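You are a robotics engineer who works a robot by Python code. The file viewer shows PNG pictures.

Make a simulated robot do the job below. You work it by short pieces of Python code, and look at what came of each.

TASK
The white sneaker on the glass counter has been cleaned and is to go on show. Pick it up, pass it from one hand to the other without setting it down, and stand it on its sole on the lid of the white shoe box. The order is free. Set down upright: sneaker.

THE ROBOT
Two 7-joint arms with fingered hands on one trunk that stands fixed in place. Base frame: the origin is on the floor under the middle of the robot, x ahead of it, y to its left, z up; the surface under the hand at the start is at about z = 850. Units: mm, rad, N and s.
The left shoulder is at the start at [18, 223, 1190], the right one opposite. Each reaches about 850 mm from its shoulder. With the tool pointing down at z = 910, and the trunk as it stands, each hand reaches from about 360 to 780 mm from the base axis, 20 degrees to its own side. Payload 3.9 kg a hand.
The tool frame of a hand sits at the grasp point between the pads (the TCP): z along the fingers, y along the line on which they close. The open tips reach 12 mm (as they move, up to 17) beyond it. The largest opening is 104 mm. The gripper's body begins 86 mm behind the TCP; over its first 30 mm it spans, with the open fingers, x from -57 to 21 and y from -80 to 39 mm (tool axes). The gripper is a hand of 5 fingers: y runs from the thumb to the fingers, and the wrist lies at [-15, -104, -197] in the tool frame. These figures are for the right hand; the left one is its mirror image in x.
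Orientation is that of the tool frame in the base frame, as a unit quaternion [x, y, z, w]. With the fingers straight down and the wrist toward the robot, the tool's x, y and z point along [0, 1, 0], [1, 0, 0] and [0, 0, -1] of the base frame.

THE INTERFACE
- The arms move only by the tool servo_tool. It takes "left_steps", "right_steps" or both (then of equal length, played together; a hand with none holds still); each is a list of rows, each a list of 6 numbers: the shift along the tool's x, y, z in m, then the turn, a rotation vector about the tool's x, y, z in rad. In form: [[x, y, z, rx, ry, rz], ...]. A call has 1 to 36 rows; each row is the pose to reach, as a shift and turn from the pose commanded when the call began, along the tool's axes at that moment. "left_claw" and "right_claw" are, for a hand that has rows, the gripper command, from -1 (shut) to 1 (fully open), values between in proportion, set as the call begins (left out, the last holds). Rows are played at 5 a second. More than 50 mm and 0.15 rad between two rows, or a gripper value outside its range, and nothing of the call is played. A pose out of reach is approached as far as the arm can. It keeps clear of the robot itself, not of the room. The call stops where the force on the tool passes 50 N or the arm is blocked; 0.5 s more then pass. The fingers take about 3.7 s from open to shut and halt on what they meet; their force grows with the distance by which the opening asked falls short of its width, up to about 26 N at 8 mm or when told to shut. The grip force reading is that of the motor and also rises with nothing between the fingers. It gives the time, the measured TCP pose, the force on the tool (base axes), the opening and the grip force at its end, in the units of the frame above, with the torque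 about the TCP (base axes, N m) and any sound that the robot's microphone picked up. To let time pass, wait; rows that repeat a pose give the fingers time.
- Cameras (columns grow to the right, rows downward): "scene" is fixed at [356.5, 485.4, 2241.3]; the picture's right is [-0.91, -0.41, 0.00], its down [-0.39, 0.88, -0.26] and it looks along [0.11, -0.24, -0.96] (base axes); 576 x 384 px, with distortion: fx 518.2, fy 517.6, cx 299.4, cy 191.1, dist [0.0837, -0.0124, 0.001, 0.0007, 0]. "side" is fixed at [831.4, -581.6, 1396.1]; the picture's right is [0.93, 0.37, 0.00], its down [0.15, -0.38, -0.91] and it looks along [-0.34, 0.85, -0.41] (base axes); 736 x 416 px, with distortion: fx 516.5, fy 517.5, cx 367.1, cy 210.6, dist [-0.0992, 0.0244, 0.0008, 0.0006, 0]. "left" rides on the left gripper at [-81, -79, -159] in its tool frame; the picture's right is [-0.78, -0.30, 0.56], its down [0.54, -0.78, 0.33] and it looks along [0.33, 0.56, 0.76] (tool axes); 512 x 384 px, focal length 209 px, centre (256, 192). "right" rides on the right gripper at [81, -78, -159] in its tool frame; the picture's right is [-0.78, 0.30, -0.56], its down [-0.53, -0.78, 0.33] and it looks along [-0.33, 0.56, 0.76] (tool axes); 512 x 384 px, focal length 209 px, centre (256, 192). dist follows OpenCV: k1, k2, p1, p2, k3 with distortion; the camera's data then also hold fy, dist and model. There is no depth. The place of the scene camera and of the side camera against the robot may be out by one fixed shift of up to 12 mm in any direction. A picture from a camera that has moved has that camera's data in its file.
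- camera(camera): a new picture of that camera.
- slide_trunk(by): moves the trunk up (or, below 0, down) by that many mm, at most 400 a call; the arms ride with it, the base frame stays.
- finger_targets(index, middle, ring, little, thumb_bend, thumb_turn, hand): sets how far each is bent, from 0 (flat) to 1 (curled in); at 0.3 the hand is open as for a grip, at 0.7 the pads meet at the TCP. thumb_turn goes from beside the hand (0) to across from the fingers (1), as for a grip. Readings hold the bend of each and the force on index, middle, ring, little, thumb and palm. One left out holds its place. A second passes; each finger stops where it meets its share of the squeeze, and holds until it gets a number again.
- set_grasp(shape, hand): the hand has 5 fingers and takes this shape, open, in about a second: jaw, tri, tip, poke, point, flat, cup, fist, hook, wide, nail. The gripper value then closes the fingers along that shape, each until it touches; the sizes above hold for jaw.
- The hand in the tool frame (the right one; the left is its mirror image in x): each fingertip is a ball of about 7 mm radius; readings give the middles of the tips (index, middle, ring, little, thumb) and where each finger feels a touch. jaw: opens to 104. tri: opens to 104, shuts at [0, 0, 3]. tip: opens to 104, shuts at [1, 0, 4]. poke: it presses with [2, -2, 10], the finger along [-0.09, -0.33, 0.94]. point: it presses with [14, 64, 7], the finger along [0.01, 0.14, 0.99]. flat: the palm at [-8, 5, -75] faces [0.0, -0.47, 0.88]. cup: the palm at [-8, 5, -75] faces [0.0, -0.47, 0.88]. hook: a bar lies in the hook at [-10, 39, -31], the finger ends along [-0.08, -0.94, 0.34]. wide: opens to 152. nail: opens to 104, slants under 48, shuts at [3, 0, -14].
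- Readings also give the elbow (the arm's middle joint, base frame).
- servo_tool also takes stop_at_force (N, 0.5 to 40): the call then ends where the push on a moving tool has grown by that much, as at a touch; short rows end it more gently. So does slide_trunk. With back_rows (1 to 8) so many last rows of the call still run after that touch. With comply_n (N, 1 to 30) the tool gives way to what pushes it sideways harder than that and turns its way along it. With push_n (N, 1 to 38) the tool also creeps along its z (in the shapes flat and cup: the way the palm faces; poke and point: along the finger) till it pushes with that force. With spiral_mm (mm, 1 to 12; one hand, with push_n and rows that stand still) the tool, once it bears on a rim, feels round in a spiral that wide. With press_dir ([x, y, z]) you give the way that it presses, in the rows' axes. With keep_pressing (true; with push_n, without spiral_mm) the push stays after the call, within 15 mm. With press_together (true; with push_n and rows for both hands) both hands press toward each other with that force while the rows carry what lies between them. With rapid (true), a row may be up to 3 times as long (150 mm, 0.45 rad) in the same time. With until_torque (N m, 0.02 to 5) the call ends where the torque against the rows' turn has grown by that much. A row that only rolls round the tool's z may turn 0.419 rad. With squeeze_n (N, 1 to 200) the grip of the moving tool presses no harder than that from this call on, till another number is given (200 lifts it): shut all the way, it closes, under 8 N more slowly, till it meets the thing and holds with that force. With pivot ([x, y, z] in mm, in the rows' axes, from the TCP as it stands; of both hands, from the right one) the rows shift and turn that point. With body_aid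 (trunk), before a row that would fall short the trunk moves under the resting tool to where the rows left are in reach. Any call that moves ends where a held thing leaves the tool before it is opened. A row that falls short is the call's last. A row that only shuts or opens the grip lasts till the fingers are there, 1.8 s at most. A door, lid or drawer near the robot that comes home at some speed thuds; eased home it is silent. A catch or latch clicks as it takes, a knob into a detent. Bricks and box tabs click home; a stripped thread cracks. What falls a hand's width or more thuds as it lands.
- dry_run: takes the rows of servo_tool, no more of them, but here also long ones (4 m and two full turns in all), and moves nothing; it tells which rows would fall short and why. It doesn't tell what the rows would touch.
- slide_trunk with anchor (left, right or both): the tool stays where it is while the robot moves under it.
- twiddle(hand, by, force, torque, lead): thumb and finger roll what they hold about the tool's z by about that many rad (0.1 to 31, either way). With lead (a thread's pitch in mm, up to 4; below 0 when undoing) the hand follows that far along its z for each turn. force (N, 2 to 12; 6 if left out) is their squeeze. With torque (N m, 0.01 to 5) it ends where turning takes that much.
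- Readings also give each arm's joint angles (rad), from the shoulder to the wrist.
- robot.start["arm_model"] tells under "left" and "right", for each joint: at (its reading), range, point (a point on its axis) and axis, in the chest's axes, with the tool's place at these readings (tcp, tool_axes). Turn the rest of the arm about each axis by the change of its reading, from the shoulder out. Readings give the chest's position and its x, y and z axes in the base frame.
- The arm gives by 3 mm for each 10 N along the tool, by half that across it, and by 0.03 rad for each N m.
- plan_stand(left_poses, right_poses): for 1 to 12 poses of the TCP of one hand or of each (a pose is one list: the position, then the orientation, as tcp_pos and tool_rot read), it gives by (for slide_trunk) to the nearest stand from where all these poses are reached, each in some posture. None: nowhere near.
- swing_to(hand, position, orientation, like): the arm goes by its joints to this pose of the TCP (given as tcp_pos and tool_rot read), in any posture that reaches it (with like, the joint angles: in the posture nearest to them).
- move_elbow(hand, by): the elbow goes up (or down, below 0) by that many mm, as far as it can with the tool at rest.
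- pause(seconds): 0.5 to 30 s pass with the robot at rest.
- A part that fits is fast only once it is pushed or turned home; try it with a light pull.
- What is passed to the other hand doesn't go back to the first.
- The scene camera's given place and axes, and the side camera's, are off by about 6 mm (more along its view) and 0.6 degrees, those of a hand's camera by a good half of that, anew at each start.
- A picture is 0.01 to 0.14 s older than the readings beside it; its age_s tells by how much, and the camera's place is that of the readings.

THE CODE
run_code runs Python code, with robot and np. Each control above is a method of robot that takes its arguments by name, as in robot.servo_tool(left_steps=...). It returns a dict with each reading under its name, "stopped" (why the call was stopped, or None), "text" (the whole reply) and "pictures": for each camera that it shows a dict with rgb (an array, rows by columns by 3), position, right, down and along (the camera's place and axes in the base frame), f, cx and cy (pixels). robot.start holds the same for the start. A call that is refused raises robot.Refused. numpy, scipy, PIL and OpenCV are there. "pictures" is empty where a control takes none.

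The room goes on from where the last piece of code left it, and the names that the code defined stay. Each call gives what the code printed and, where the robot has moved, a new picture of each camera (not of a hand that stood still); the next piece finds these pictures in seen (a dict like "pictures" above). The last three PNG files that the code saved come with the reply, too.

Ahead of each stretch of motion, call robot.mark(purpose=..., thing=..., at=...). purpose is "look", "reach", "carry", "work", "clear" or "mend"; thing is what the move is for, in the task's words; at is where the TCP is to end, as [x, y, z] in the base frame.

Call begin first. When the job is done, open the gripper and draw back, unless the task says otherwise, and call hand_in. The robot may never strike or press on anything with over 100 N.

Request:
begin()

```text
The code runs in /workdir/runs/start0.
clock: 0.0
left_tcp_pos: [442.6, 365.3, 1232.0]
left_tool_rot: [0.707, 0.708, -0.001, 0.0]
left_wrist_force: [0.9, -0.1, 0.4]
left_torque: [0.02, 0.01, -0.01]
left_grip_width: 103.6
left_finger_force: 0.0
left_shape: jaw
left_bend: [0.3, 0.3, 0.3, 0.3, 0.3, 0.97]
left_finger forces: [0.0, 0.0, 0.0, 0.1, 0.0, 0.1]
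left_fingertips: [[-6.0, 58.3, 3.2], [11.3, 58.8, 4.0], [28.6, 60.1, 0.7], [42.3, 56.4, -19.6], [-0.1, -59.6, 1.2]]
left_joint angles: [1.562, 1.068, -0.658, 1.777, 1.311, -1.909, 0.518]
left_elbow: [185.9, 506.0, 1199.8]
right_tcp_pos: [491.2, -32.3, 1254.2]
right_tool_rot: [0.707, 0.707, 0.0, 0.0]
right_wrist_force: [-0.6, -0.5, 0.5]
right_torque: [0.0, 0.0, 0.0]
right_grip_width: 103.7
right_finger_force: 0.1
right_shape: jaw
right_bend: [0.3, 0.3, 0.3, 0.3, 0.3, 0.97]
right_finger forces: [0.1, 0.0, 0.0, 0.0, 0.1, 0.0]
right_fingertips: [[6.8, 57.9, 3.1], [-10.6, 59.4, 4.1], [-27.5, 59.0, 0.3], [-43.8, 57.2, -18.6], [0.4, -58.8, 1.9]]
right_joint angles: [2.175, 0.358, -1.508, 1.525, -1.637, 1.606, -1.976]
right_elbow: [280.2, -316.0, 1362.4]
trunk travel left (down, up): [-305.0, 87.0]
chest position: [-20.1, 3.1, 1190.8]
chest axes: [[0.9996, 0.0004, -0.0298], [-0.0004, 1.0, -0.0015], [0.0298, 0.0015, 0.9996]]
at 0 s; pictures: scene, right, left, side
```

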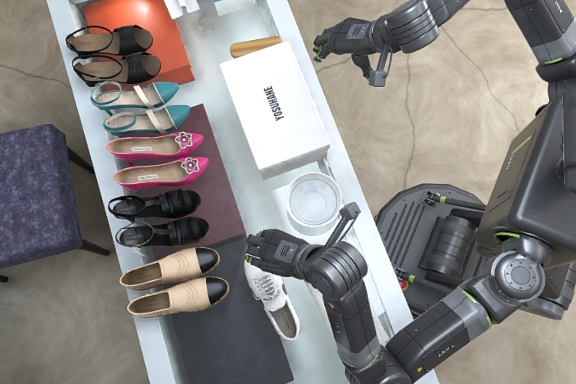

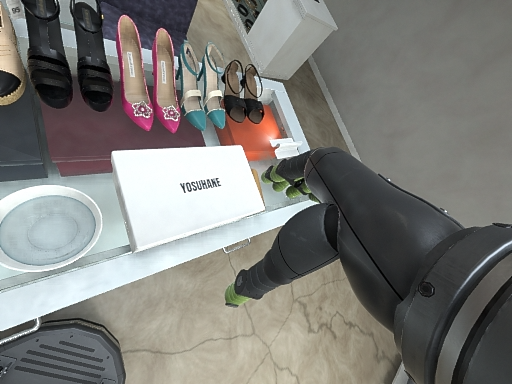

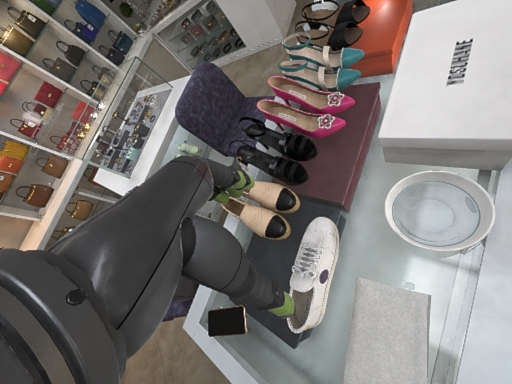

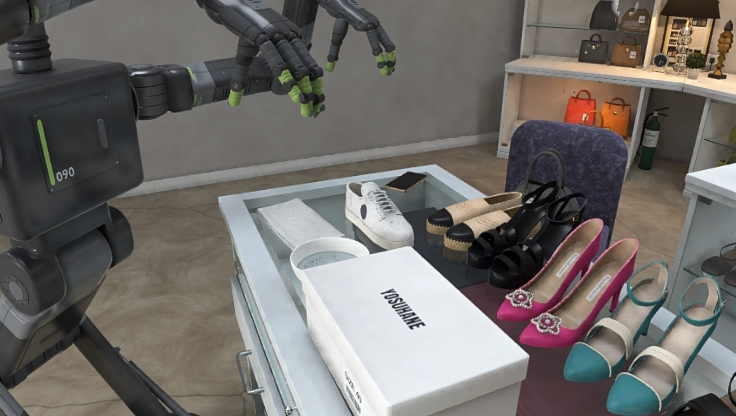

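```python
import numpy as np, cv2
from PIL import Image
S=robot.start
print(S.keys())
for k,p in S['pictures'].items():
    print(k,{a:(b if a!='rgb' else b.shape) for a,b in p.items()})
print(S['arm_model'])
def crop(p,box,s,name):
    im=Image.fromarray(p['rgb']).crop(box)
    im=im.resize((im.width*s,im.height*s),Image.BICUBIC); im.save(name)
P0=S['pictures']
crop(P0['scene'],(200,200,360,360),6,'a.png')
crop(P0['side'],(310,150,470,280),6,'b.png')
crop(P0['left'],(240,190,400,350),6,'c.png')
```

```text
dict_keys(['stopped', 'text', 'clock', 'left_tcp_pos', 'left_tool_rot', 'left_wrist_force', 'left_torque', 'left_grip_width', 'left_finger_force', 'left_shape', 'left_bend', 'left_finger forces', 'left_fingertips', 'left_joint angles', 'left_elbow', 'right_tcp_pos', 'right_tool_rot', 'right_wrist_force', 'right_torque', 'right_grip_width', 'right_finger_force', 'right_shape', 'right_bend', 'right_finger forces', 'right_fingertips', 'right_joint angles', 'right_elbow', 'trunk travel left (down, up)', 'chest position', 'chest axes', 'pictures', 'arm_model'])
scene {'position': array([ 356.5,  485.4, 2241.3]), 'right': array([-0.9131, -0.4077,  0.    ]), 'down': array([-0.3935,  0.8811, -0.2624]), 'along': array([ 0.107 , -0.2396, -0.965 ]), 'f': 518.2, 'cx': 299.4, 'cy': 191.1, 'fy': 517.6, 'dist': array([ 0.0837, -0.0124,  0.001 ,  0.0007,  0.    ]), 'model': 'radial', 'age_s': 0.042, 'rgb': (384, 576, 3)}
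right {'position': array([ 414.8,   49.7, 1413.5]), 'right': array([ 0.2971, -0.776 ,  0.5563]), 'down': array([-0.7769, -0.5352, -0.3316]), 'along': array([ 0.5551, -0.3338, -0.7619]), 'f': 208.7, 'cx': 256.0, 'cy': 192.0, 'age_s': 0.02, 'rgb': (384, 512, 3)}
left {'position': array([ 364.7,  284.8, 1391.3]), 'right': array([-0.2958, -0.7777, -0.5547]), 'down': array([-0.7786,  0.5327, -0.3317]), 'along': array([ 0.5535,  0.3338, -0.7631]), 'f': 208.7, 'cx': 256.0, 'cy': 192.0, 'age_s': 0.048, 'rgb': (384, 512, 3)}
side {'position': array([ 831.4, -581.6, 1396.1]), 'right': array([0.9298, 0.3679, 0.    ]), 'down': array([ 0.1521, -0.3844, -0.9106]), 'along': array([-0.335 ,  0.8467, -0.4134]), 'f': 516.5, 'cx': 367.1, 'cy': 210.6, 'fy': 517.5, 'dist': array([-0.0992,  0.0244,  0.0008,  0.0006,  0.    ]), 'model': 'radial', 'age_s': 0.052, 'rgb': (416, 736, 3)}
{'left': {'at': [1.56137, 1.06814, -0.65764, 1.7764, 1.31127, -1.90887, 0.51871], 'range': [[-1.15192, 2.96706], [-0.40143, 2.56563], [-2.56563, 2.56563], [0.03491, 2.51327], [-2.86234, 2.86234], [-2.00713, 2.00713], [-3.00197, 3.00197]], 'point': [[38.6, 151.8, 0.8], [38.6, 221.3, 0.9], [85.9, 307.4, 0.7], [207.2, 502.5, 15.8], [260.7, 473.1, 93.5], [349.7, 376.8, 251.9], [384.0, 376.9, 209.0]], 'axis': [[0.0, -1.0, -0.0015], [0.0083, -0.0015, 1.0], [-0.4817, -0.8763, 0.0027], [0.6884, -0.3804, -0.6176], [-0.4325, 0.4683, -0.7705], [-0.3862, -0.8684, -0.3111], [-0.6252, -0.0015, 0.7804]], 'slides': [False, False, False, False, False, False, False], 'tcp': [459.9, 362.1, 57.8], 'tool_axes': [[-0.0009, 1.0, 0.0012], [0.9996, 0.0008, 0.0297], [0.0297, 0.0013, -0.9996]]}, 'right': {'at': [2.17468, 0.35709, -1.50796, 1.52594, -1.63729, 1.605, -1.97641], 'range': [[-1.15192, 2.96706], [-0.40143, 2.56563], [-2.56563, 2.56563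], [0.03491, 2.51327], [-2.86234, 2.86234], [-2.00713, 2.00713], [-3.00197, 3.00197]], 'point': [[38.6, -155.3, 0.4], [38.6, -224.8, 0.3], [114.3, -259.2, 52.6], [296.1, -320.9, 179.7], [338.9, -239.9, 216.8], [397.6, -51.1, 273.4], [431.9, -51.0, 230.4]], 'axis': [[0.0, -1.0, -0.0015], [0.5688, 0.0012, -0.8224], [0.7706, -0.3504, 0.5324], [-0.5858, -0.0601, 0.8082], [0.2855, 0.918, 0.2752], [-0.7179, 0.3951, -0.5732], [0.6248, 0.0025, -0.7808]], 'slides': [False, False, False, False, False, False, False], 'tcp': [507.7, -35.6, 79.3], 'tool_axes': [[-0.0011, 1.0, 0.0024], [0.9996, 0.001, 0.0291], [0.0291, 0.0024, -0.9996]]}}
at 0 s; pictures: a.png, b.png, c.png
```

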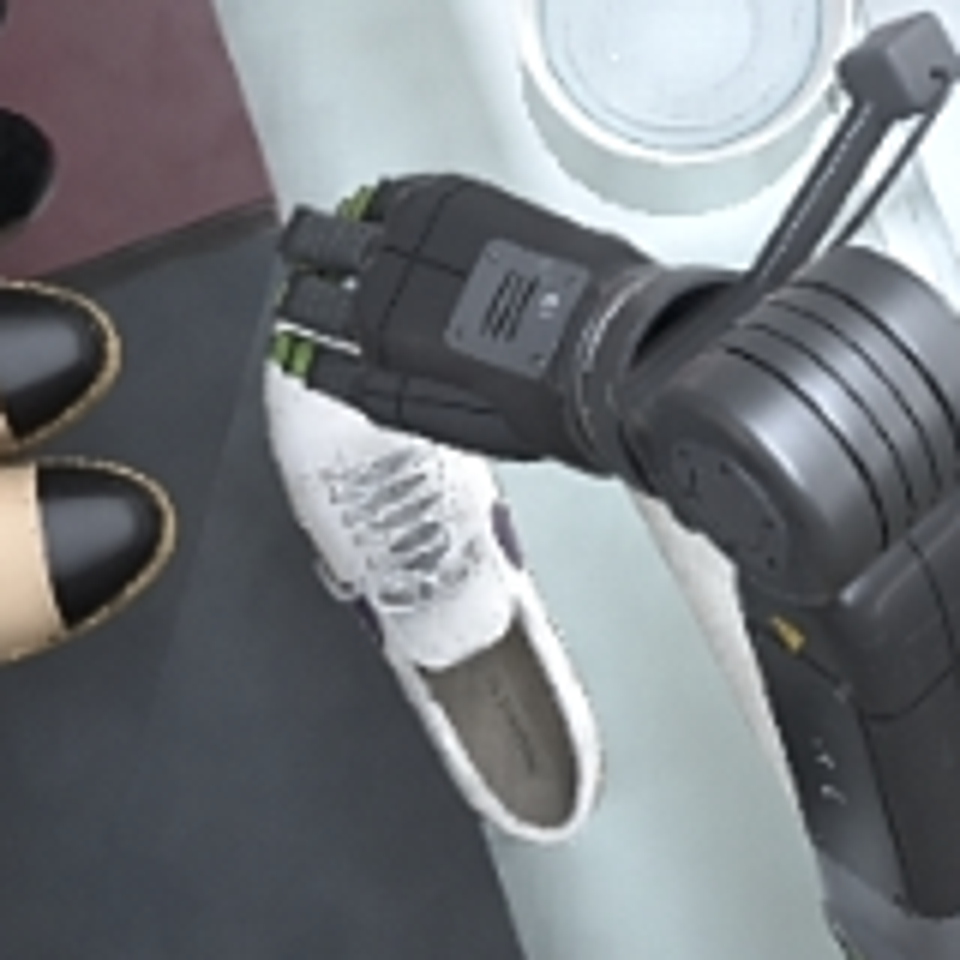

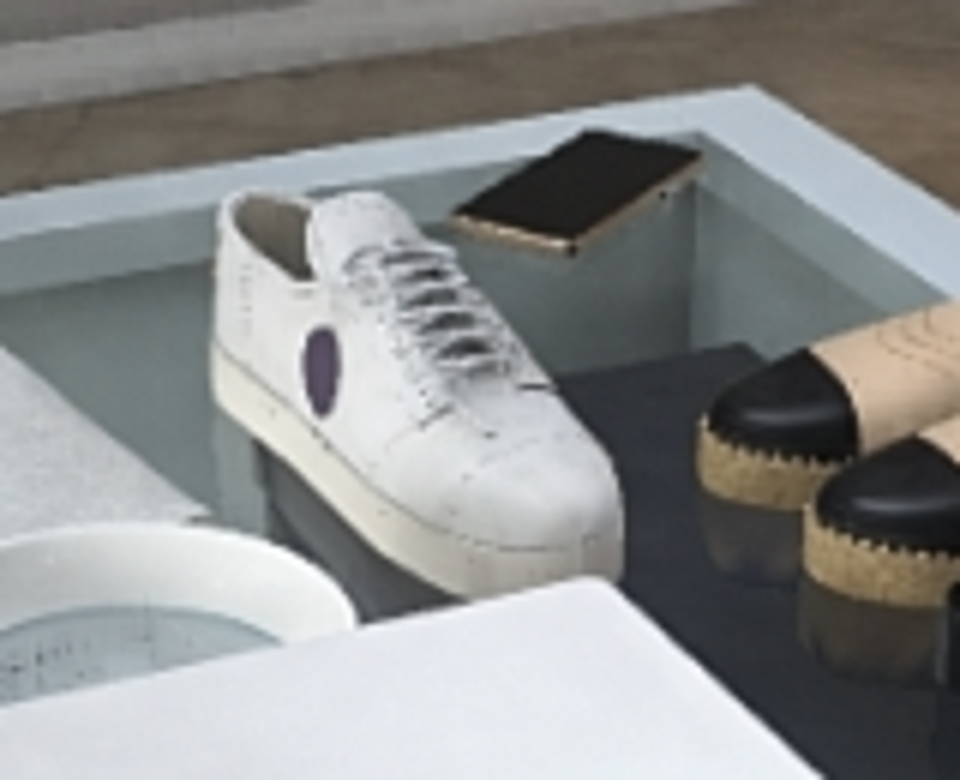

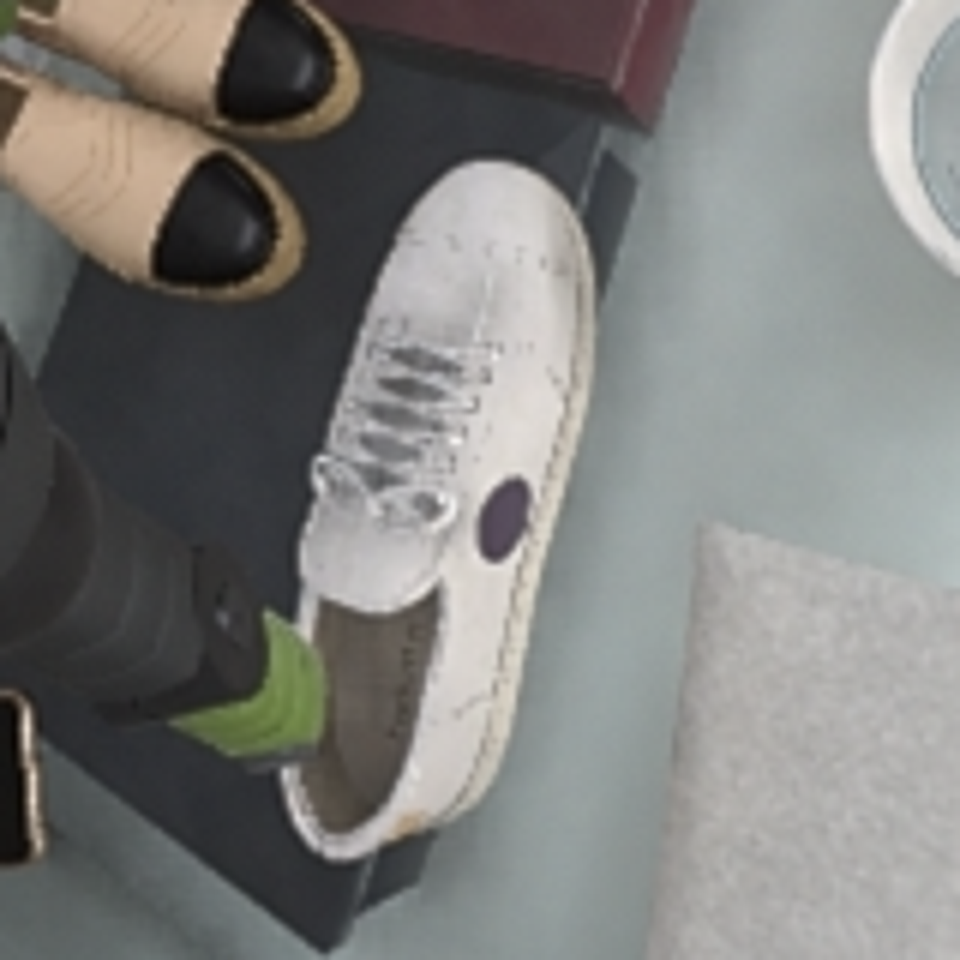

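```python
from scipy.spatial.transform import Rotation as Rot, Slerp
np.set_printoptions(precision=3,suppress=True,linewidth=160)
def Kof(p): return np.array([[p['f'],0,p['cx']],[0,p.get('fy',p['f']),p['cy']],[0,0,1.]])
def Rof(p): return np.array([p['right'],p['down'],p['along']])
def ray(p,u,v):
    d=p.get('dist'); d=np.zeros(5) if d is None else np.array(d,float)
    x,y=cv2.undistortPoints(np.array([[[u,v]]],float),Kof(p),d)[0,0]
    r=Rof(p).T@np.array([x,y,1]); return np.array(p['position'],float),r/np.linalg.norm(r)
def onz(p,u,v,z):
    o,r=ray(p,u,v); return o+r*(z-o[2])/r[2]
def proj(p,X):
    X=np.atleast_2d(X).astype(float); c=(X-p['position'])@Rof(p).T
    d=p.get('dist'); d=np.zeros(5) if d is None else np.array(d,float)
    uv,_=cv2.projectPoints(c.reshape(-1,1,3),np.zeros(3),np.zeros(3),Kof(p),d); return uv[:,0]
def tri(obs):
    A=np.zeros((3,3));b=np.zeros(3);rs=[]
    for p,u,v in obs:
        o,r=ray(p,u,v);M=np.eye(3)-np.outer(r,r);A+=M;b+=M@o;rs.append((o,M))
    X=np.linalg.solve(A,b);return X,np.array([np.linalg.norm(M@(X-o)) for o,M in rs])
sc,sd,lc,rc=P0['scene'],P0['side'],P0['left'],P0['right']
A=lambda u,v:(sc,200+u/6-.5,200+v/6-.5)
B=lambda u,v:(sd,310+u/6-.5,150+v/6-.5)
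C=lambda u,v:(lc,240+u/6-.5,190+v/6-.5)
print('patch',tri([A(508,535),B(322,372),C(503,520)]))
print('heel top',tri([A(555,835),B(245,195),C(335,850)]))
print('tongue top',tri([A(470,655),B(345,195),C(372,610)]))
print('toe',tri([B(585,545),C(500,160)]))
for n,(u,v) in {'toe':(500,160),'r1':(595,300),'r2':(540,600),'r3':(500,770)}.items(): print(n,[onz(*C(u,v),z) for z in (850,880)])
for n,(u,v) in {'b1':(215,405),'b2':(380,555),'b3':(460,597),'b4':(622,580)}.items(): print(n,onz(*B(u,v),850))
crop(sc,(200,20,360,250),4,'a.png')
crop(sd,(280,220,550,416),4,'b.png')
crop(rc,(90,120,290,270),5,'c.png')
```

```text
patch (array([431.296, 409.769, 911.269]), array([6.906, 2.992, 8.01 ]))
heel top (array([360.179, 506.44 , 937.4  ]), array([7.328, 3.928, 5.945]))
tongue top (array([420.178, 456.633, 961.586]), array([6.214, 0.238, 6.353]))
toe (array([553.242, 359.382, 883.928]), array([2.586, 2.586]))
toe [array([568.481, 365.755, 850.   ]), array([557.187, 361.268, 880.   ])]
r1 [array([497.235, 359.983, 850.   ]), array([489.89 , 355.816, 880.   ])]
r2 [array([406.306, 434.914, 850.   ]), array([404.   , 426.595, 880.   ])]
r3 [array([359.635, 477.426, 850.   ]), array([359.916, 466.75 , 880.   ])]
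b1 [352.62  481.167 850.   ]
b2 [463.832 382.573 850.   ]
b3 [502.864 362.724 850.   ]
b4 [554.324 397.056 850.   ]
at 0 s; pictures: a.png, b.png, c.png
```

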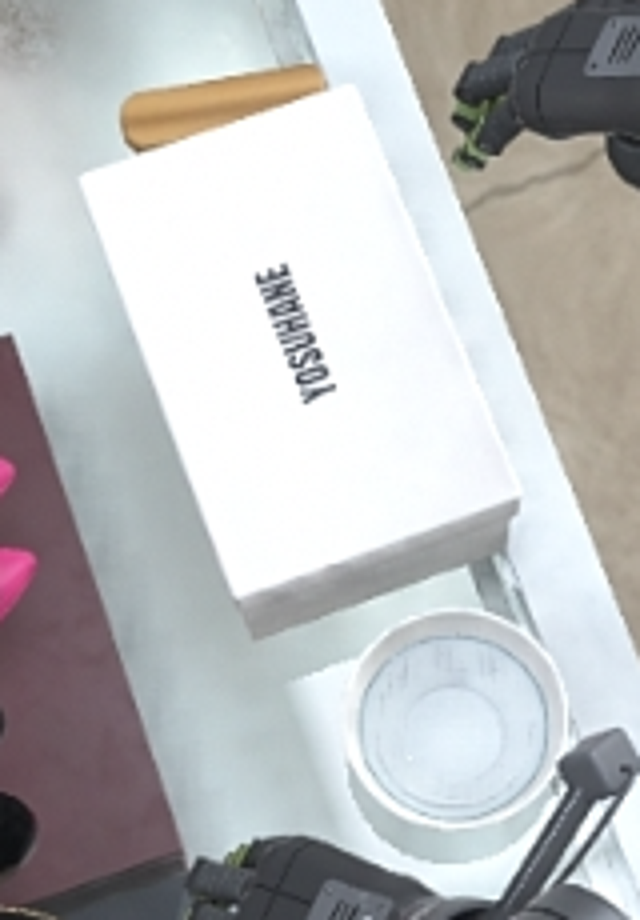

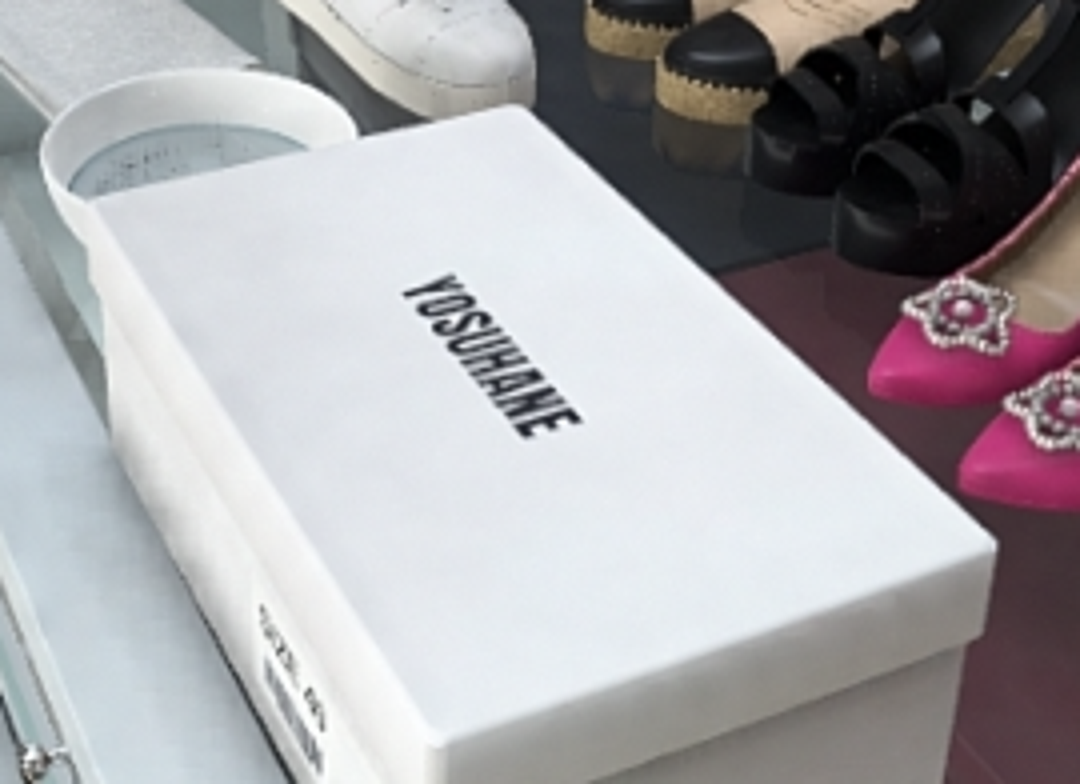

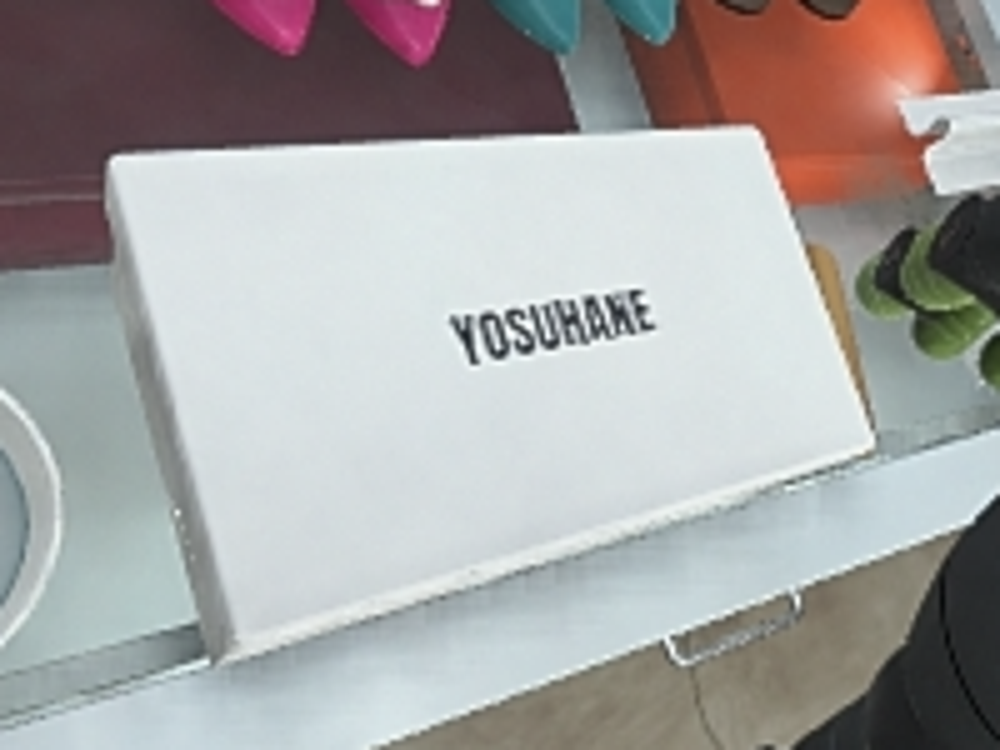

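```python
A2=lambda u,v:(sc,200+u/4-.5,20+v/4-.5)
B2=lambda u,v:(sd,280+u/4-.5,220+v/4-.5)
D2=lambda u,v:(rc,90+u/5-.5,120+v/5-.5)
obs={'far-left':[A2(237,598),B2(522,102),D2(110,155)],
'near-left':[A2(520,495),B2(87,203),D2(236,642)],
'near-right':[A2(355,83),B2(435,742),D2(874,438)],
'far-right':[A2(79,178),B2(997,543),D2(758,126)],
'logo':[A2(295,333),B2(492,352),D2(556,327)]}
for k,o in obs.items(): print(k,tri(o))
crop(lc,(352,0,512,260),4,'a.png')
crop(sc,(0,0,576,384),2,'b.png')
crop(sd,(0,0,736,416),2,'c.png')
```

```text
far-left (array([614.249, 166.59 , 983.419]), array([4.48 , 3.224, 6.15 ]))
near-left (array([479.052,  29.797, 979.294]), array([6.507, 2.527, 7.597]))
near-right (array([ 700.674, -190.398,  982.843]), array([11.871,  1.638, 12.171]))
far-right (array([834.754, -52.762, 983.803]), array([8.243, 2.973, 9.425]))
logo (array([657.7  , -11.469, 981.589]), array([7.856, 2.06 , 8.228]))
at 0 s; pictures: a.png, b.png, c.png
```

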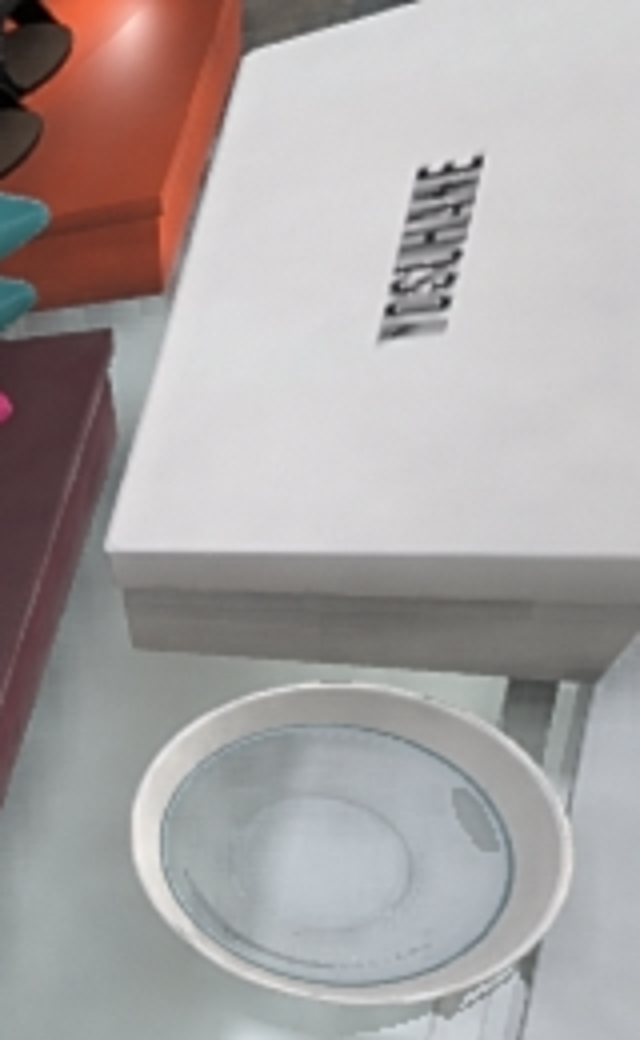

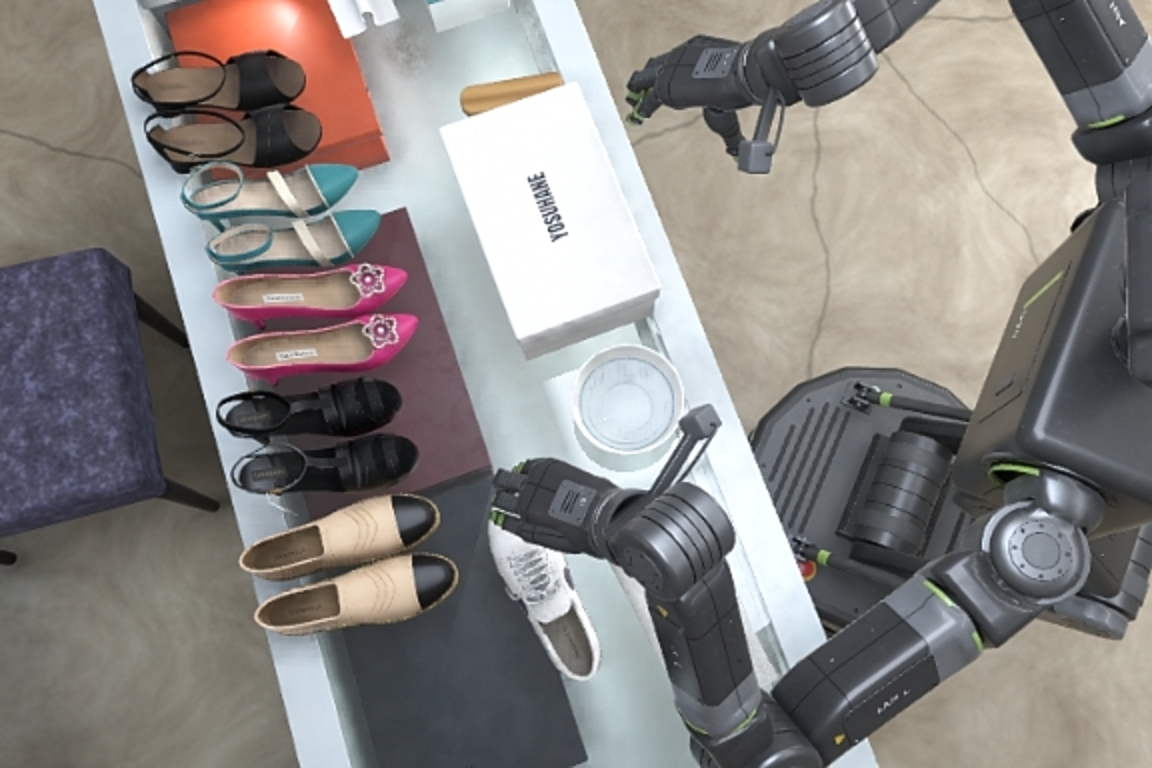

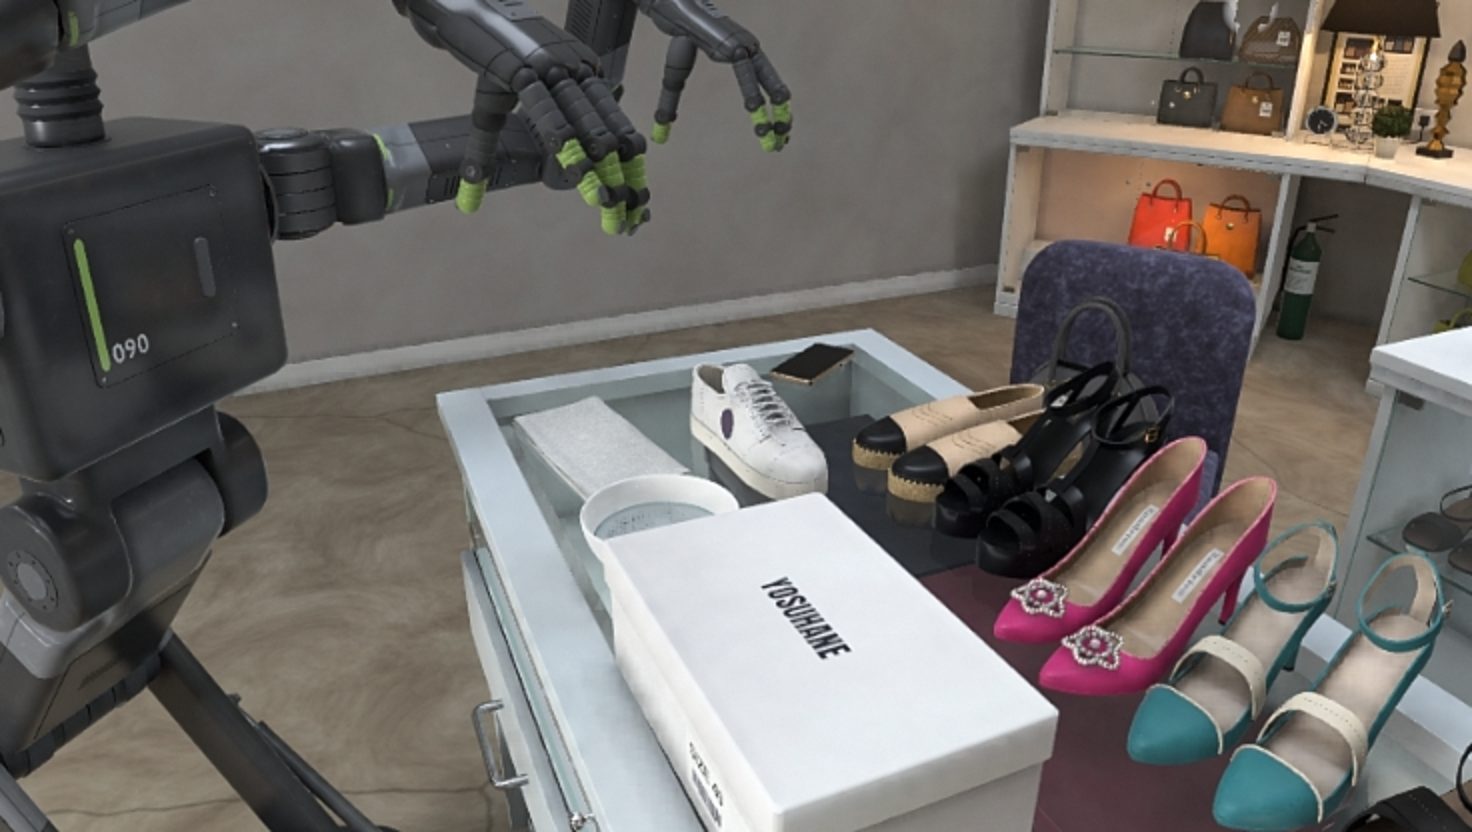

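```python
from PIL import ImageDraw
def pose(r,h): return np.array(r[h+'_tcp_pos'],float),Rot.from_quat(r[h+'_tool_rot'])
def tips(r,h):
    p,R=pose(r,h); return p+R.apply(np.array(r[h+'_fingertips']))
def cropm(p,box,s,name,pts=None,col='red',lines=None):
    im=Image.fromarray(p['rgb']).crop(box)
    im=im.resize((im.width*s,im.height*s),Image.BICUBIC); d=ImageDraw.Draw(im)
    if pts is not None:
        for u,v in proj(p,pts):
            x,y=(u+.5-box[0])*s,(v+.5-box[1])*s; d.ellipse((x-3,y-3,x+3,y+3),fill=col)
    if lines is not None:
        for L in lines:
            q=[((u+.5-box[0])*s,(v+.5-box[1])*s) for u,v in proj(p,L)]; d.line(q,fill=col,width=1)
    im.save(name)
T=np.vstack([tips(S,'left'),tips(S,'right')]); print(T)
cropm(sd,(210,20,410,130),6,'a.png',T)
cropm(sc,(300,10,400,100),8,'b.png',T)
crop(lc,(180,0,512,384),3,'c.png')
```

```text
[[ 500.904  359.378 1228.726]
 [ 501.378  376.677 1227.901]
 [ 502.658  393.984 1231.175]
 [ 498.968  407.707 1251.46 ]
 [ 382.999  365.114 1230.884]
 [ 549.1    -25.5   1251.1  ]
 [ 550.6    -42.9   1250.1  ]
 [ 550.2    -59.8   1253.9  ]
 [ 548.4    -76.1   1272.8  ]
 [ 432.4    -31.9   1252.3  ]]
at 0 s; pictures: a.png, b.png, c.png
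```

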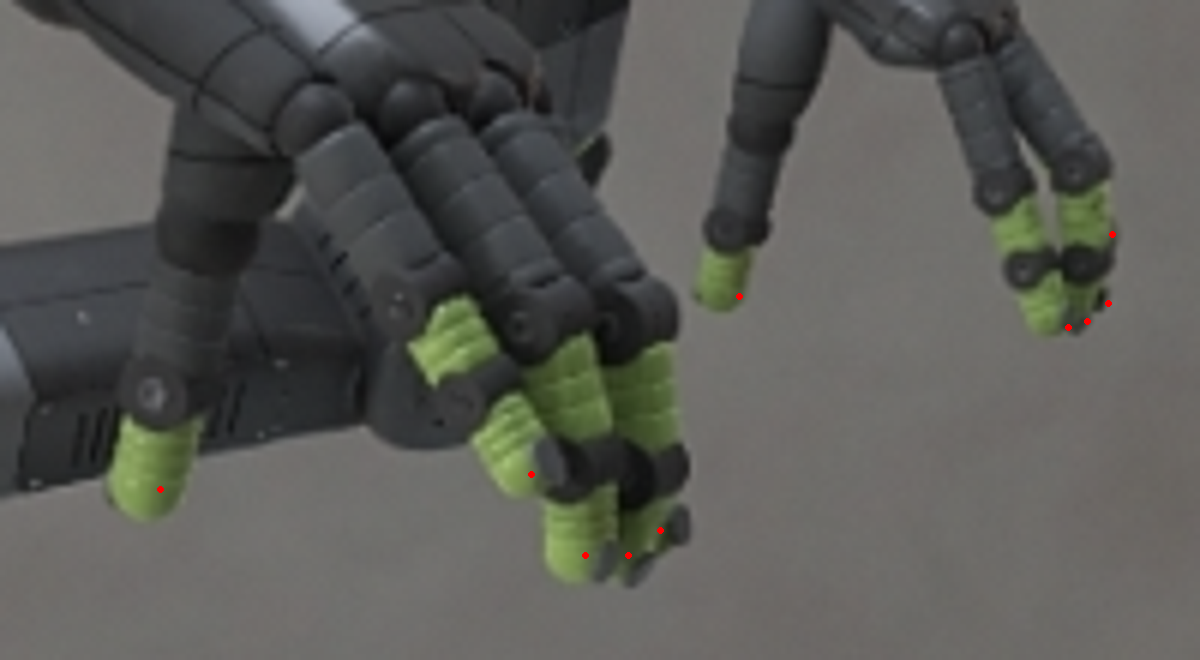

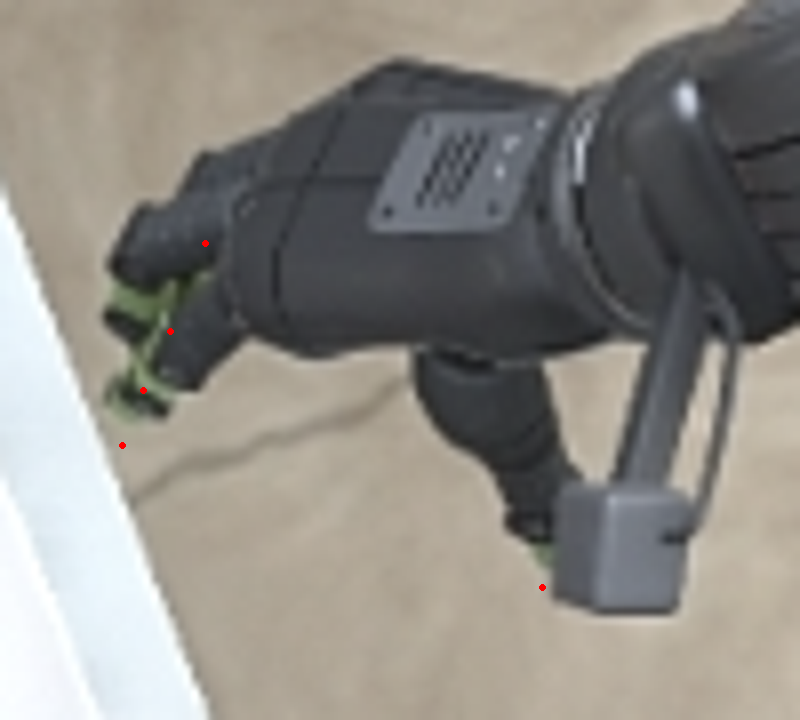

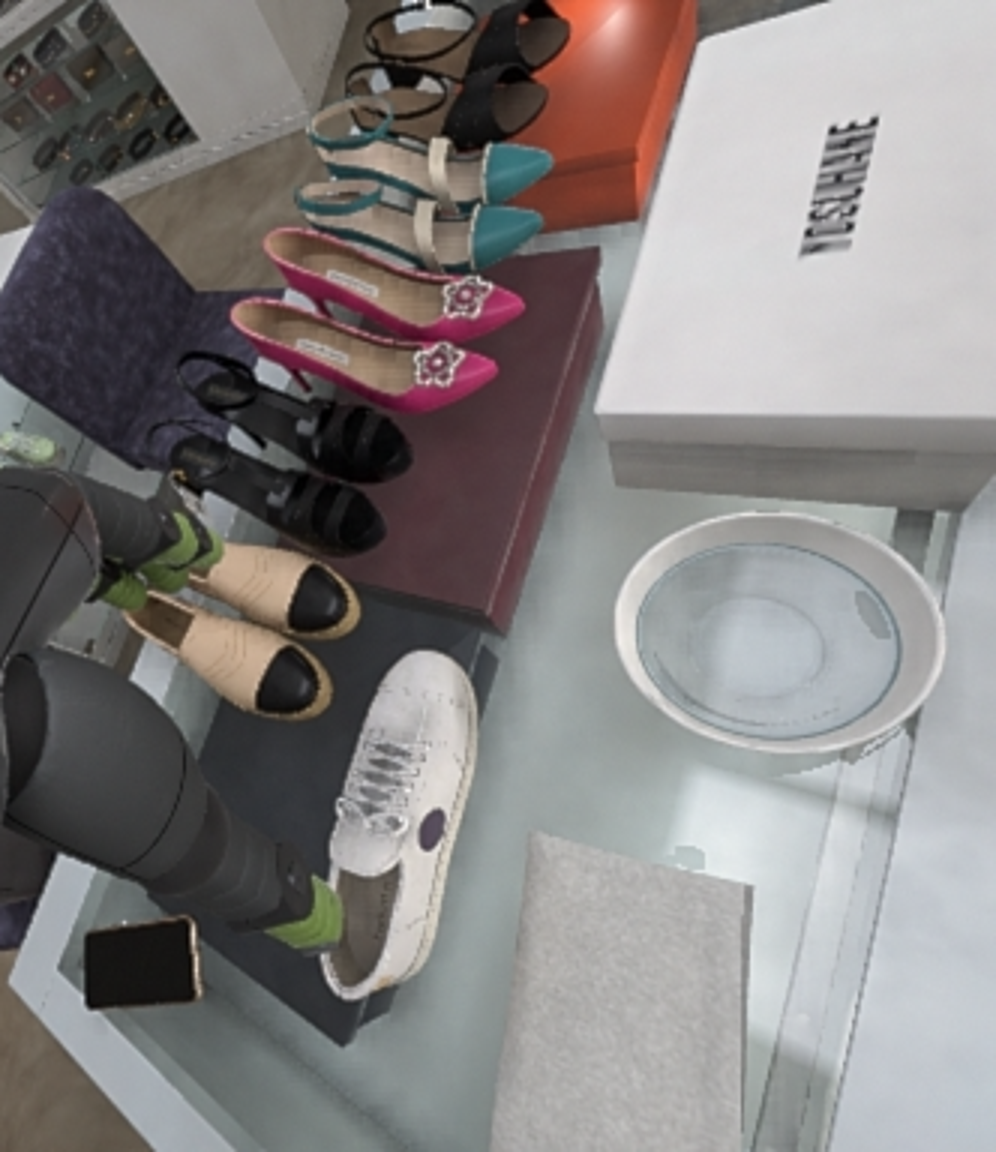

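```python
from scipy.optimize import least_squares
def cr(n,x0,y0,s): return lambda u,v:(n,x0+u/s-.5,y0+v/s-.5)
a=cr('scene',200,200,6); b=cr('side',310,150,6); c=cr('left',240,190,6)
a2=cr('scene',200,20,4); b2=cr('side',280,220,4); d2=cr('right',90,120,5); c2=cr('left',352,0,4)
a3=cr('scene',0,0,2); b3=cr('side',0,0,2); c3=cr('left',180,0,3); d1=cr('right',0,0,1)
b4=cr('side',210,20,6); a4=cr('scene',300,10,8)
O={'FL':[a2(237,598),b2(522,102),d2(110,155),c2(106,549)],
'NL':[a2(520,495),b2(87,203),d2(236,642)],
'NR':[a2(355,83),b2(435,742),d2(874,438)],
'FR':[a2(79,178),b2(997,543),d2(758,126),c2(246,53)],
'logo':[a2(295,333),b2(492,352),d2(556,327),c2(433,240)],
'br1':[a3(381,329),b2(960,313),c3(437,363),d1(142,109.5)],
'br2':[a3(367,279),b3(1096,647),c3(467,297),d1(171.5,113)],
'patch':[a(508,535),b(322,372),c(503,520)],
'heel':[a(555,835),b(245,195),c(335,850)],
'tongue':[a(470,655),b(345,195),c(372,610)],
'ccorner':[b(750,86),c3(9,982)],
'gcorner':[b(700,131),c3(58,968)],
'ph1':[b(575,243),c3(192,917)],
'ph2':[b(450,212),c3(198,998)],
}
Kn=[(T[4],b4(720,289)),(T[0],b4(1047,315)),(T[9],b4(146,486)),(T[8],b4(519,468)),(T[7],b4(576,552)),(T[5],a4(130,402)),(T[9],a4(553,548))]
names=['scene','side','left','right']
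def adj(p,x):
    q=dict(p); R=Rot.from_rotvec(x[3:]); q['position']=p['position']+x[:3]
    for k in('right','down','along'): q[k]=R.apply(p[k])
    return q
X0=np.array([tri([(P0[n],u,v) for n,u,v in o])[0] for o in O.values()])
def res(x):
    cams={n:adj(P0[n],x[6*i:6*i+6]) for i,n in enumerate(names)}; X=x[24:].reshape(-1,3); r=[]
    for Xi,o in zip(X,O.values()):
        for n,u,v in o: r+=list((proj(cams[n],Xi)[0]-[u,v])/0.6)
    for Xi,(n,u,v) in Kn: r+=list((proj(cams[n],Xi)[0]-[u,v])/1.0)
    for i,(sp,sr) in enumerate([(8,.008),(8,.008),(2.5,.005),(2.5,.005)]):
        r+=list(x[6*i:6*i+3]/sp)+list(x[6*i+3:6*i+6]/sr)
    return np.array(r)
sol=least_squares(res,np.r_[np.zeros(24),X0.ravel()],x_scale='jac',loss='soft_l1')
print(sol.cost,sol.x[:24].reshape(4,6)); print(np.round(sol.fun,1))
XX=dict(zip(O,sol.x[24:].reshape(-1,3)))
for k,v in XX.items(): print(k,v)
CX={n:sol.x[6*i:6*i+6] for i,n in enumerate(names)}
CAM={n:adj(P0[n],CX[n]) for n in names}
Z=lambda o,z:onz(CAM[o[0]],o[1],o[2],z)
```

```text
23.787179096348506 [[-5.215 -2.529 -1.003  0.011  0.001  0.012]
 [-1.166 -3.561  1.655 -0.004 -0.    -0.008]
 [ 3.187  0.76  -0.894 -0.002 -0.001  0.002]
 [-2.071 -0.899  0.263 -0.002  0.005 -0.003]]
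[-1.2 -0.4 -0.5  0.4 -1.1  0.1  0.  -0.7 -0.3  0.3 -0.3 -0.   0.2 -0.1 -1.   0.3  0.1 -0.1  0.5  2.   0.4 -0.1  0.5 -0.2 -0.9  0.5  0.2 -0.1 -0.2 -0.5 -1.
  0.   0.9 -1.1 -0.2  0.6  0.1  0.6  0.4 -0.3  0.9  0.3  0.5 -0.1  0.5  0.1 -0.   0.2 -0.6 -0.4 -0.   0.  -2.   0.4 -0.  -0.3  1.5  0.1  1.1 -0.  -0.2  0.3
 -0.9 -0.4  0.2 -0.4 -1.5  0.6 -6.4 -0.2  0.5 -0.4  0.6  0.4  0.3 -0.2  0.3  0.2 -0.2  0.1 -0.2 -0.1  0.6 -0.2  0.5  0.3  0.1  0.   0.4  0.7  0.5 -0.2  0.3
  0.3 -0.3 -0.3  1.3 -0.2  0.9 -0.1 -0.7 -0.3 -0.1  1.3  0.1  1.5 -0.1 -0.4  0.2 -0.5 -0.  -1.1  1.3  0.3 -0.4 -0.5 -0.2  0.3 -0.8 -0.4  0.1 -0.3  1.  -0.7]
FL [615.504 174.514 971.685]
NL [477.755  35.066 970.312]
NR [ 700.88  -187.053  973.026]
FR [837.779 -47.378 971.803]
logo [658.99   -6.833 972.553]
br1 [808.762 219.093 881.135]
br2 [860.585 161.316 879.551]
patch [432.823 417.928 901.428]
heel [359.624 515.988 926.925]
tongue [421.023 467.301 953.005]
ccorner [472.608 936.965 851.434]
gcorner [465.    862.456 850.429]
ph1 [455.172 675.353 858.585]
ph2 [392.257 686.344 861.318]
at 0 s; pictures: none, as the robot has not moved
```

```python
def TT(os): return tri([(CAM[n],u,v) for n,u,v in os])
print('toe',Z(c(500,160),882),Z(c(490,160),882))
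H=np.array([357.,518.,850]); yaw=np.radians(-37.5)
Rs=Rot.from_euler('z',yaw)
loc=lambda X:Rs.inv().apply(X-H)
glob=lambda X:H+Rs.apply(X)
for k in('patch','heel','tongue'):print(k,loc(XX[k]))
print('side bottom');
for uv in[(215,405),(260,440),(320,495),(380,555),(420,580),(460,597),(622,580)]:print(uv,loc(Z(b(*uv),850)))
print('side seam z=880')
for uv in[(215,345),(260,385),(320,435),(380,490),(420,520),(470,543),(530,549),(585,542),(622,520)]:print(uv,loc(Z(b(*uv),880)))
print('left seam')
for uv in[(500,160),(540,175),(570,215),(582,290),(575,380),(550,470),(525,570),(510,670),(490,750),(460,805),(440,185),(400,230)]:print(uv,loc(Z(c(*uv),880)))
print('left bottom')
for uv in[(592,260),(597,320),(585,420),(560,510),(537,600),(522,690),(500,770),(470,810)]:print(uv,loc(Z(c(*uv),850)))
print('scene far side')
for uv in[(265,380),(270,440),(290,500),(320,560),(360,620),(400,690),(440,760),(480,815),(520,838),(560,841)]:print(uv,loc(Z(a(*uv),880)),loc(Z(a(*uv),920)))
print('scene near side')
for uv in[(490,470),(510,520),(535,590),(570,655),(595,720),(603,770),(590,815)]:print(uv,loc(Z(a(*uv),880)),loc(Z(a(*uv),920)))
print('opening')
for uv in[(420,672),(450,740),(490,800),(545,828),(578,790),(572,720),(545,660),(520,600)]:print(uv,loc(Z(a(*uv),922)))
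print('opening left')
for uv in[(320,600),(300,800),(335,835),(390,790),(420,700),(440,590)]:print(uv,loc(Z(c(*uv),922)))
for A_,B_,C_ in [((395,465),(468,348),(420,360)),((405,495),(450,320),(410,388)),((412,522),(437,297),(398,413)),((420,550),(420,273),(388,445))]:
    X,e=TT([a(*A_),b(*B_),c(*C_)]);print('lace',loc(X),e)
```

```text
toe [559.79  360.658 882.   ] [561.884 364.246 882.   ]
patch [121.074 -33.234  51.428]
heel [ 3.306  0.001 76.925]
tongue [ 81.656  -1.248 103.005]
side bottom
(215, 405) [ 30.918 -30.84    0.   ]
(260, 440) [ 69.184 -31.44    0.   ]
(320, 495) [123.641 -35.89    0.   ]
(380, 555) [177.753 -42.149   0.   ]
(420, 580) [202.031 -39.908   0.   ]
(460, 597) [220.572 -34.44    0.   ]
(622, 580) [241.079  23.619   0.   ]
side seam z=880
(215, 345) [ 36.777 -33.477  30.   ]
(260, 385) [ 79.751 -37.095  30.   ]
(320, 435) [130.961 -40.123  30.   ]
(380, 490) [182.307 -45.119  30.   ]
(420, 520) [210.186 -45.456  30.   ]
(470, 543) [234.467 -39.828  30.   ]
(530, 549) [249.429 -24.161  30.   ]
(585, 542) [255.337  -4.411  30.   ]
(622, 520) [248.477  16.878  30.   ]
left seam
(500, 160) [257.087  -0.683  30.   ]
(540, 175) [252.955 -17.834  30.   ]
(570, 215) [238.462 -31.932  30.   ]
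(582, 290) [210.058 -40.715  30.   ]
(575, 380) [176.005 -43.094  30.   ]
(550, 470) [141.573 -39.013  30.   ]
(525, 570) [104.567 -35.573  30.   ]
(510, 670) [ 69.799 -35.707  30.   ]
(490, 750) [ 41.839 -33.07   30.   ]
(460, 805) [ 20.755 -25.704  30.   ]
(440, 185) [243.145  22.742  30.   ]
(400, 230) [221.467  36.541  30.   ]
left bottom
(592, 260) [226.437 -34.79   -0.   ]
(597, 320) [202.731 -40.15    0.   ]
(585, 420) [163.145 -41.175   0.   ]
(560, 510) [127.359 -36.843   0.   ]
(537, 600) [ 92.639 -33.346   0.   ]
(522, 690) [ 59.797 -32.833   0.   ]
(500, 770) [ 30.251 -29.29    0.   ]
(470, 810) [ 12.974 -20.7     0.   ]
scene far side
(265, 380) [230.099  26.978  30.   ] [223.829  25.263  70.   ]
(270, 440) [205.846  36.417  30.   ] [200.289  34.425  70.   ]
(290, 500) [178.836  40.039  30.   ] [174.072  37.94   70.   ]
(320, 560) [150.116  39.823  30.   ] [146.198  37.731  70.   ]
(360, 620) [119.722  35.829  30.   ] [116.697  33.853  70.   ]
(400, 690) [86.013 33.695 30.   ] [83.979 31.782 70.   ]
(440, 760) [52.753 31.567 30.   ] [51.697 29.717 70.   ]
(480, 815) [25.259 26.723 30.   ] [25.012 25.016 70.   ]
(520, 838) [ 9.314 16.102 30.   ] [ 9.536 14.707 70.   ]
(560, 841) [ 0.471  1.859 30.   ] [ 0.952  0.882 70.   ]
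scene near side
(490, 470) [149.913 -41.957  30.   ] [146.    -41.645  70.   ]
(510, 520) [127.03 -39.88  30.  ] [123.79  -39.629  70.   ]
(535, 590) [ 95.953 -35.879  30.   ] [ 93.627 -35.746  70.   ]
(570, 655) [ 65.132 -36.654  30.   ] [ 63.713 -36.498  70.   ]
(595, 720) [ 36.665 -33.692  30.   ] [ 36.082 -33.623  70.   ]
(603, 770) [ 17.208 -27.264  30.   ] [ 17.197 -27.384  70.   ]
(590, 815) [  3.793 -14.045  30.   ] [  4.177 -14.554  70.   ]
opening
(420, 672) [86.416 21.21  72.   ]
(450, 740) [56.719 22.47  72.   ]
(490, 800) [28.272 18.69  72.   ]
(545, 828) [ 8.246  3.901 72.   ]
(578, 790) [ 15.043 -14.761  72.   ]
(572, 720) [ 40.436 -25.285  72.   ]
(545, 660) [ 66.67  -26.459  72.   ]
(520, 600) [ 92.824 -28.389  72.   ]
opening left
(320, 600) [76.328 22.858 72.   ]
(300, 800) [11.389 16.305 72.   ]
(335, 835) [ 6.123  1.621 72.   ]
(390, 790) [ 26.678 -14.502  72.   ]
(420, 700) [ 57.076 -19.464  72.   ]
(440, 590) [ 93.264 -19.955  72.   ]
lace [168.455  -1.888  72.813] [5.963 3.469 3.098]
lace [155.999  -1.332  78.903] [5.538 2.936 2.726]
lace [145.177   0.213  83.625] [5.581 2.562 3.231]
lace [133.085   0.957  88.459] [4.822 2.016 3.325]
at 0 s; pictures: none, as the robot has not moved
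```

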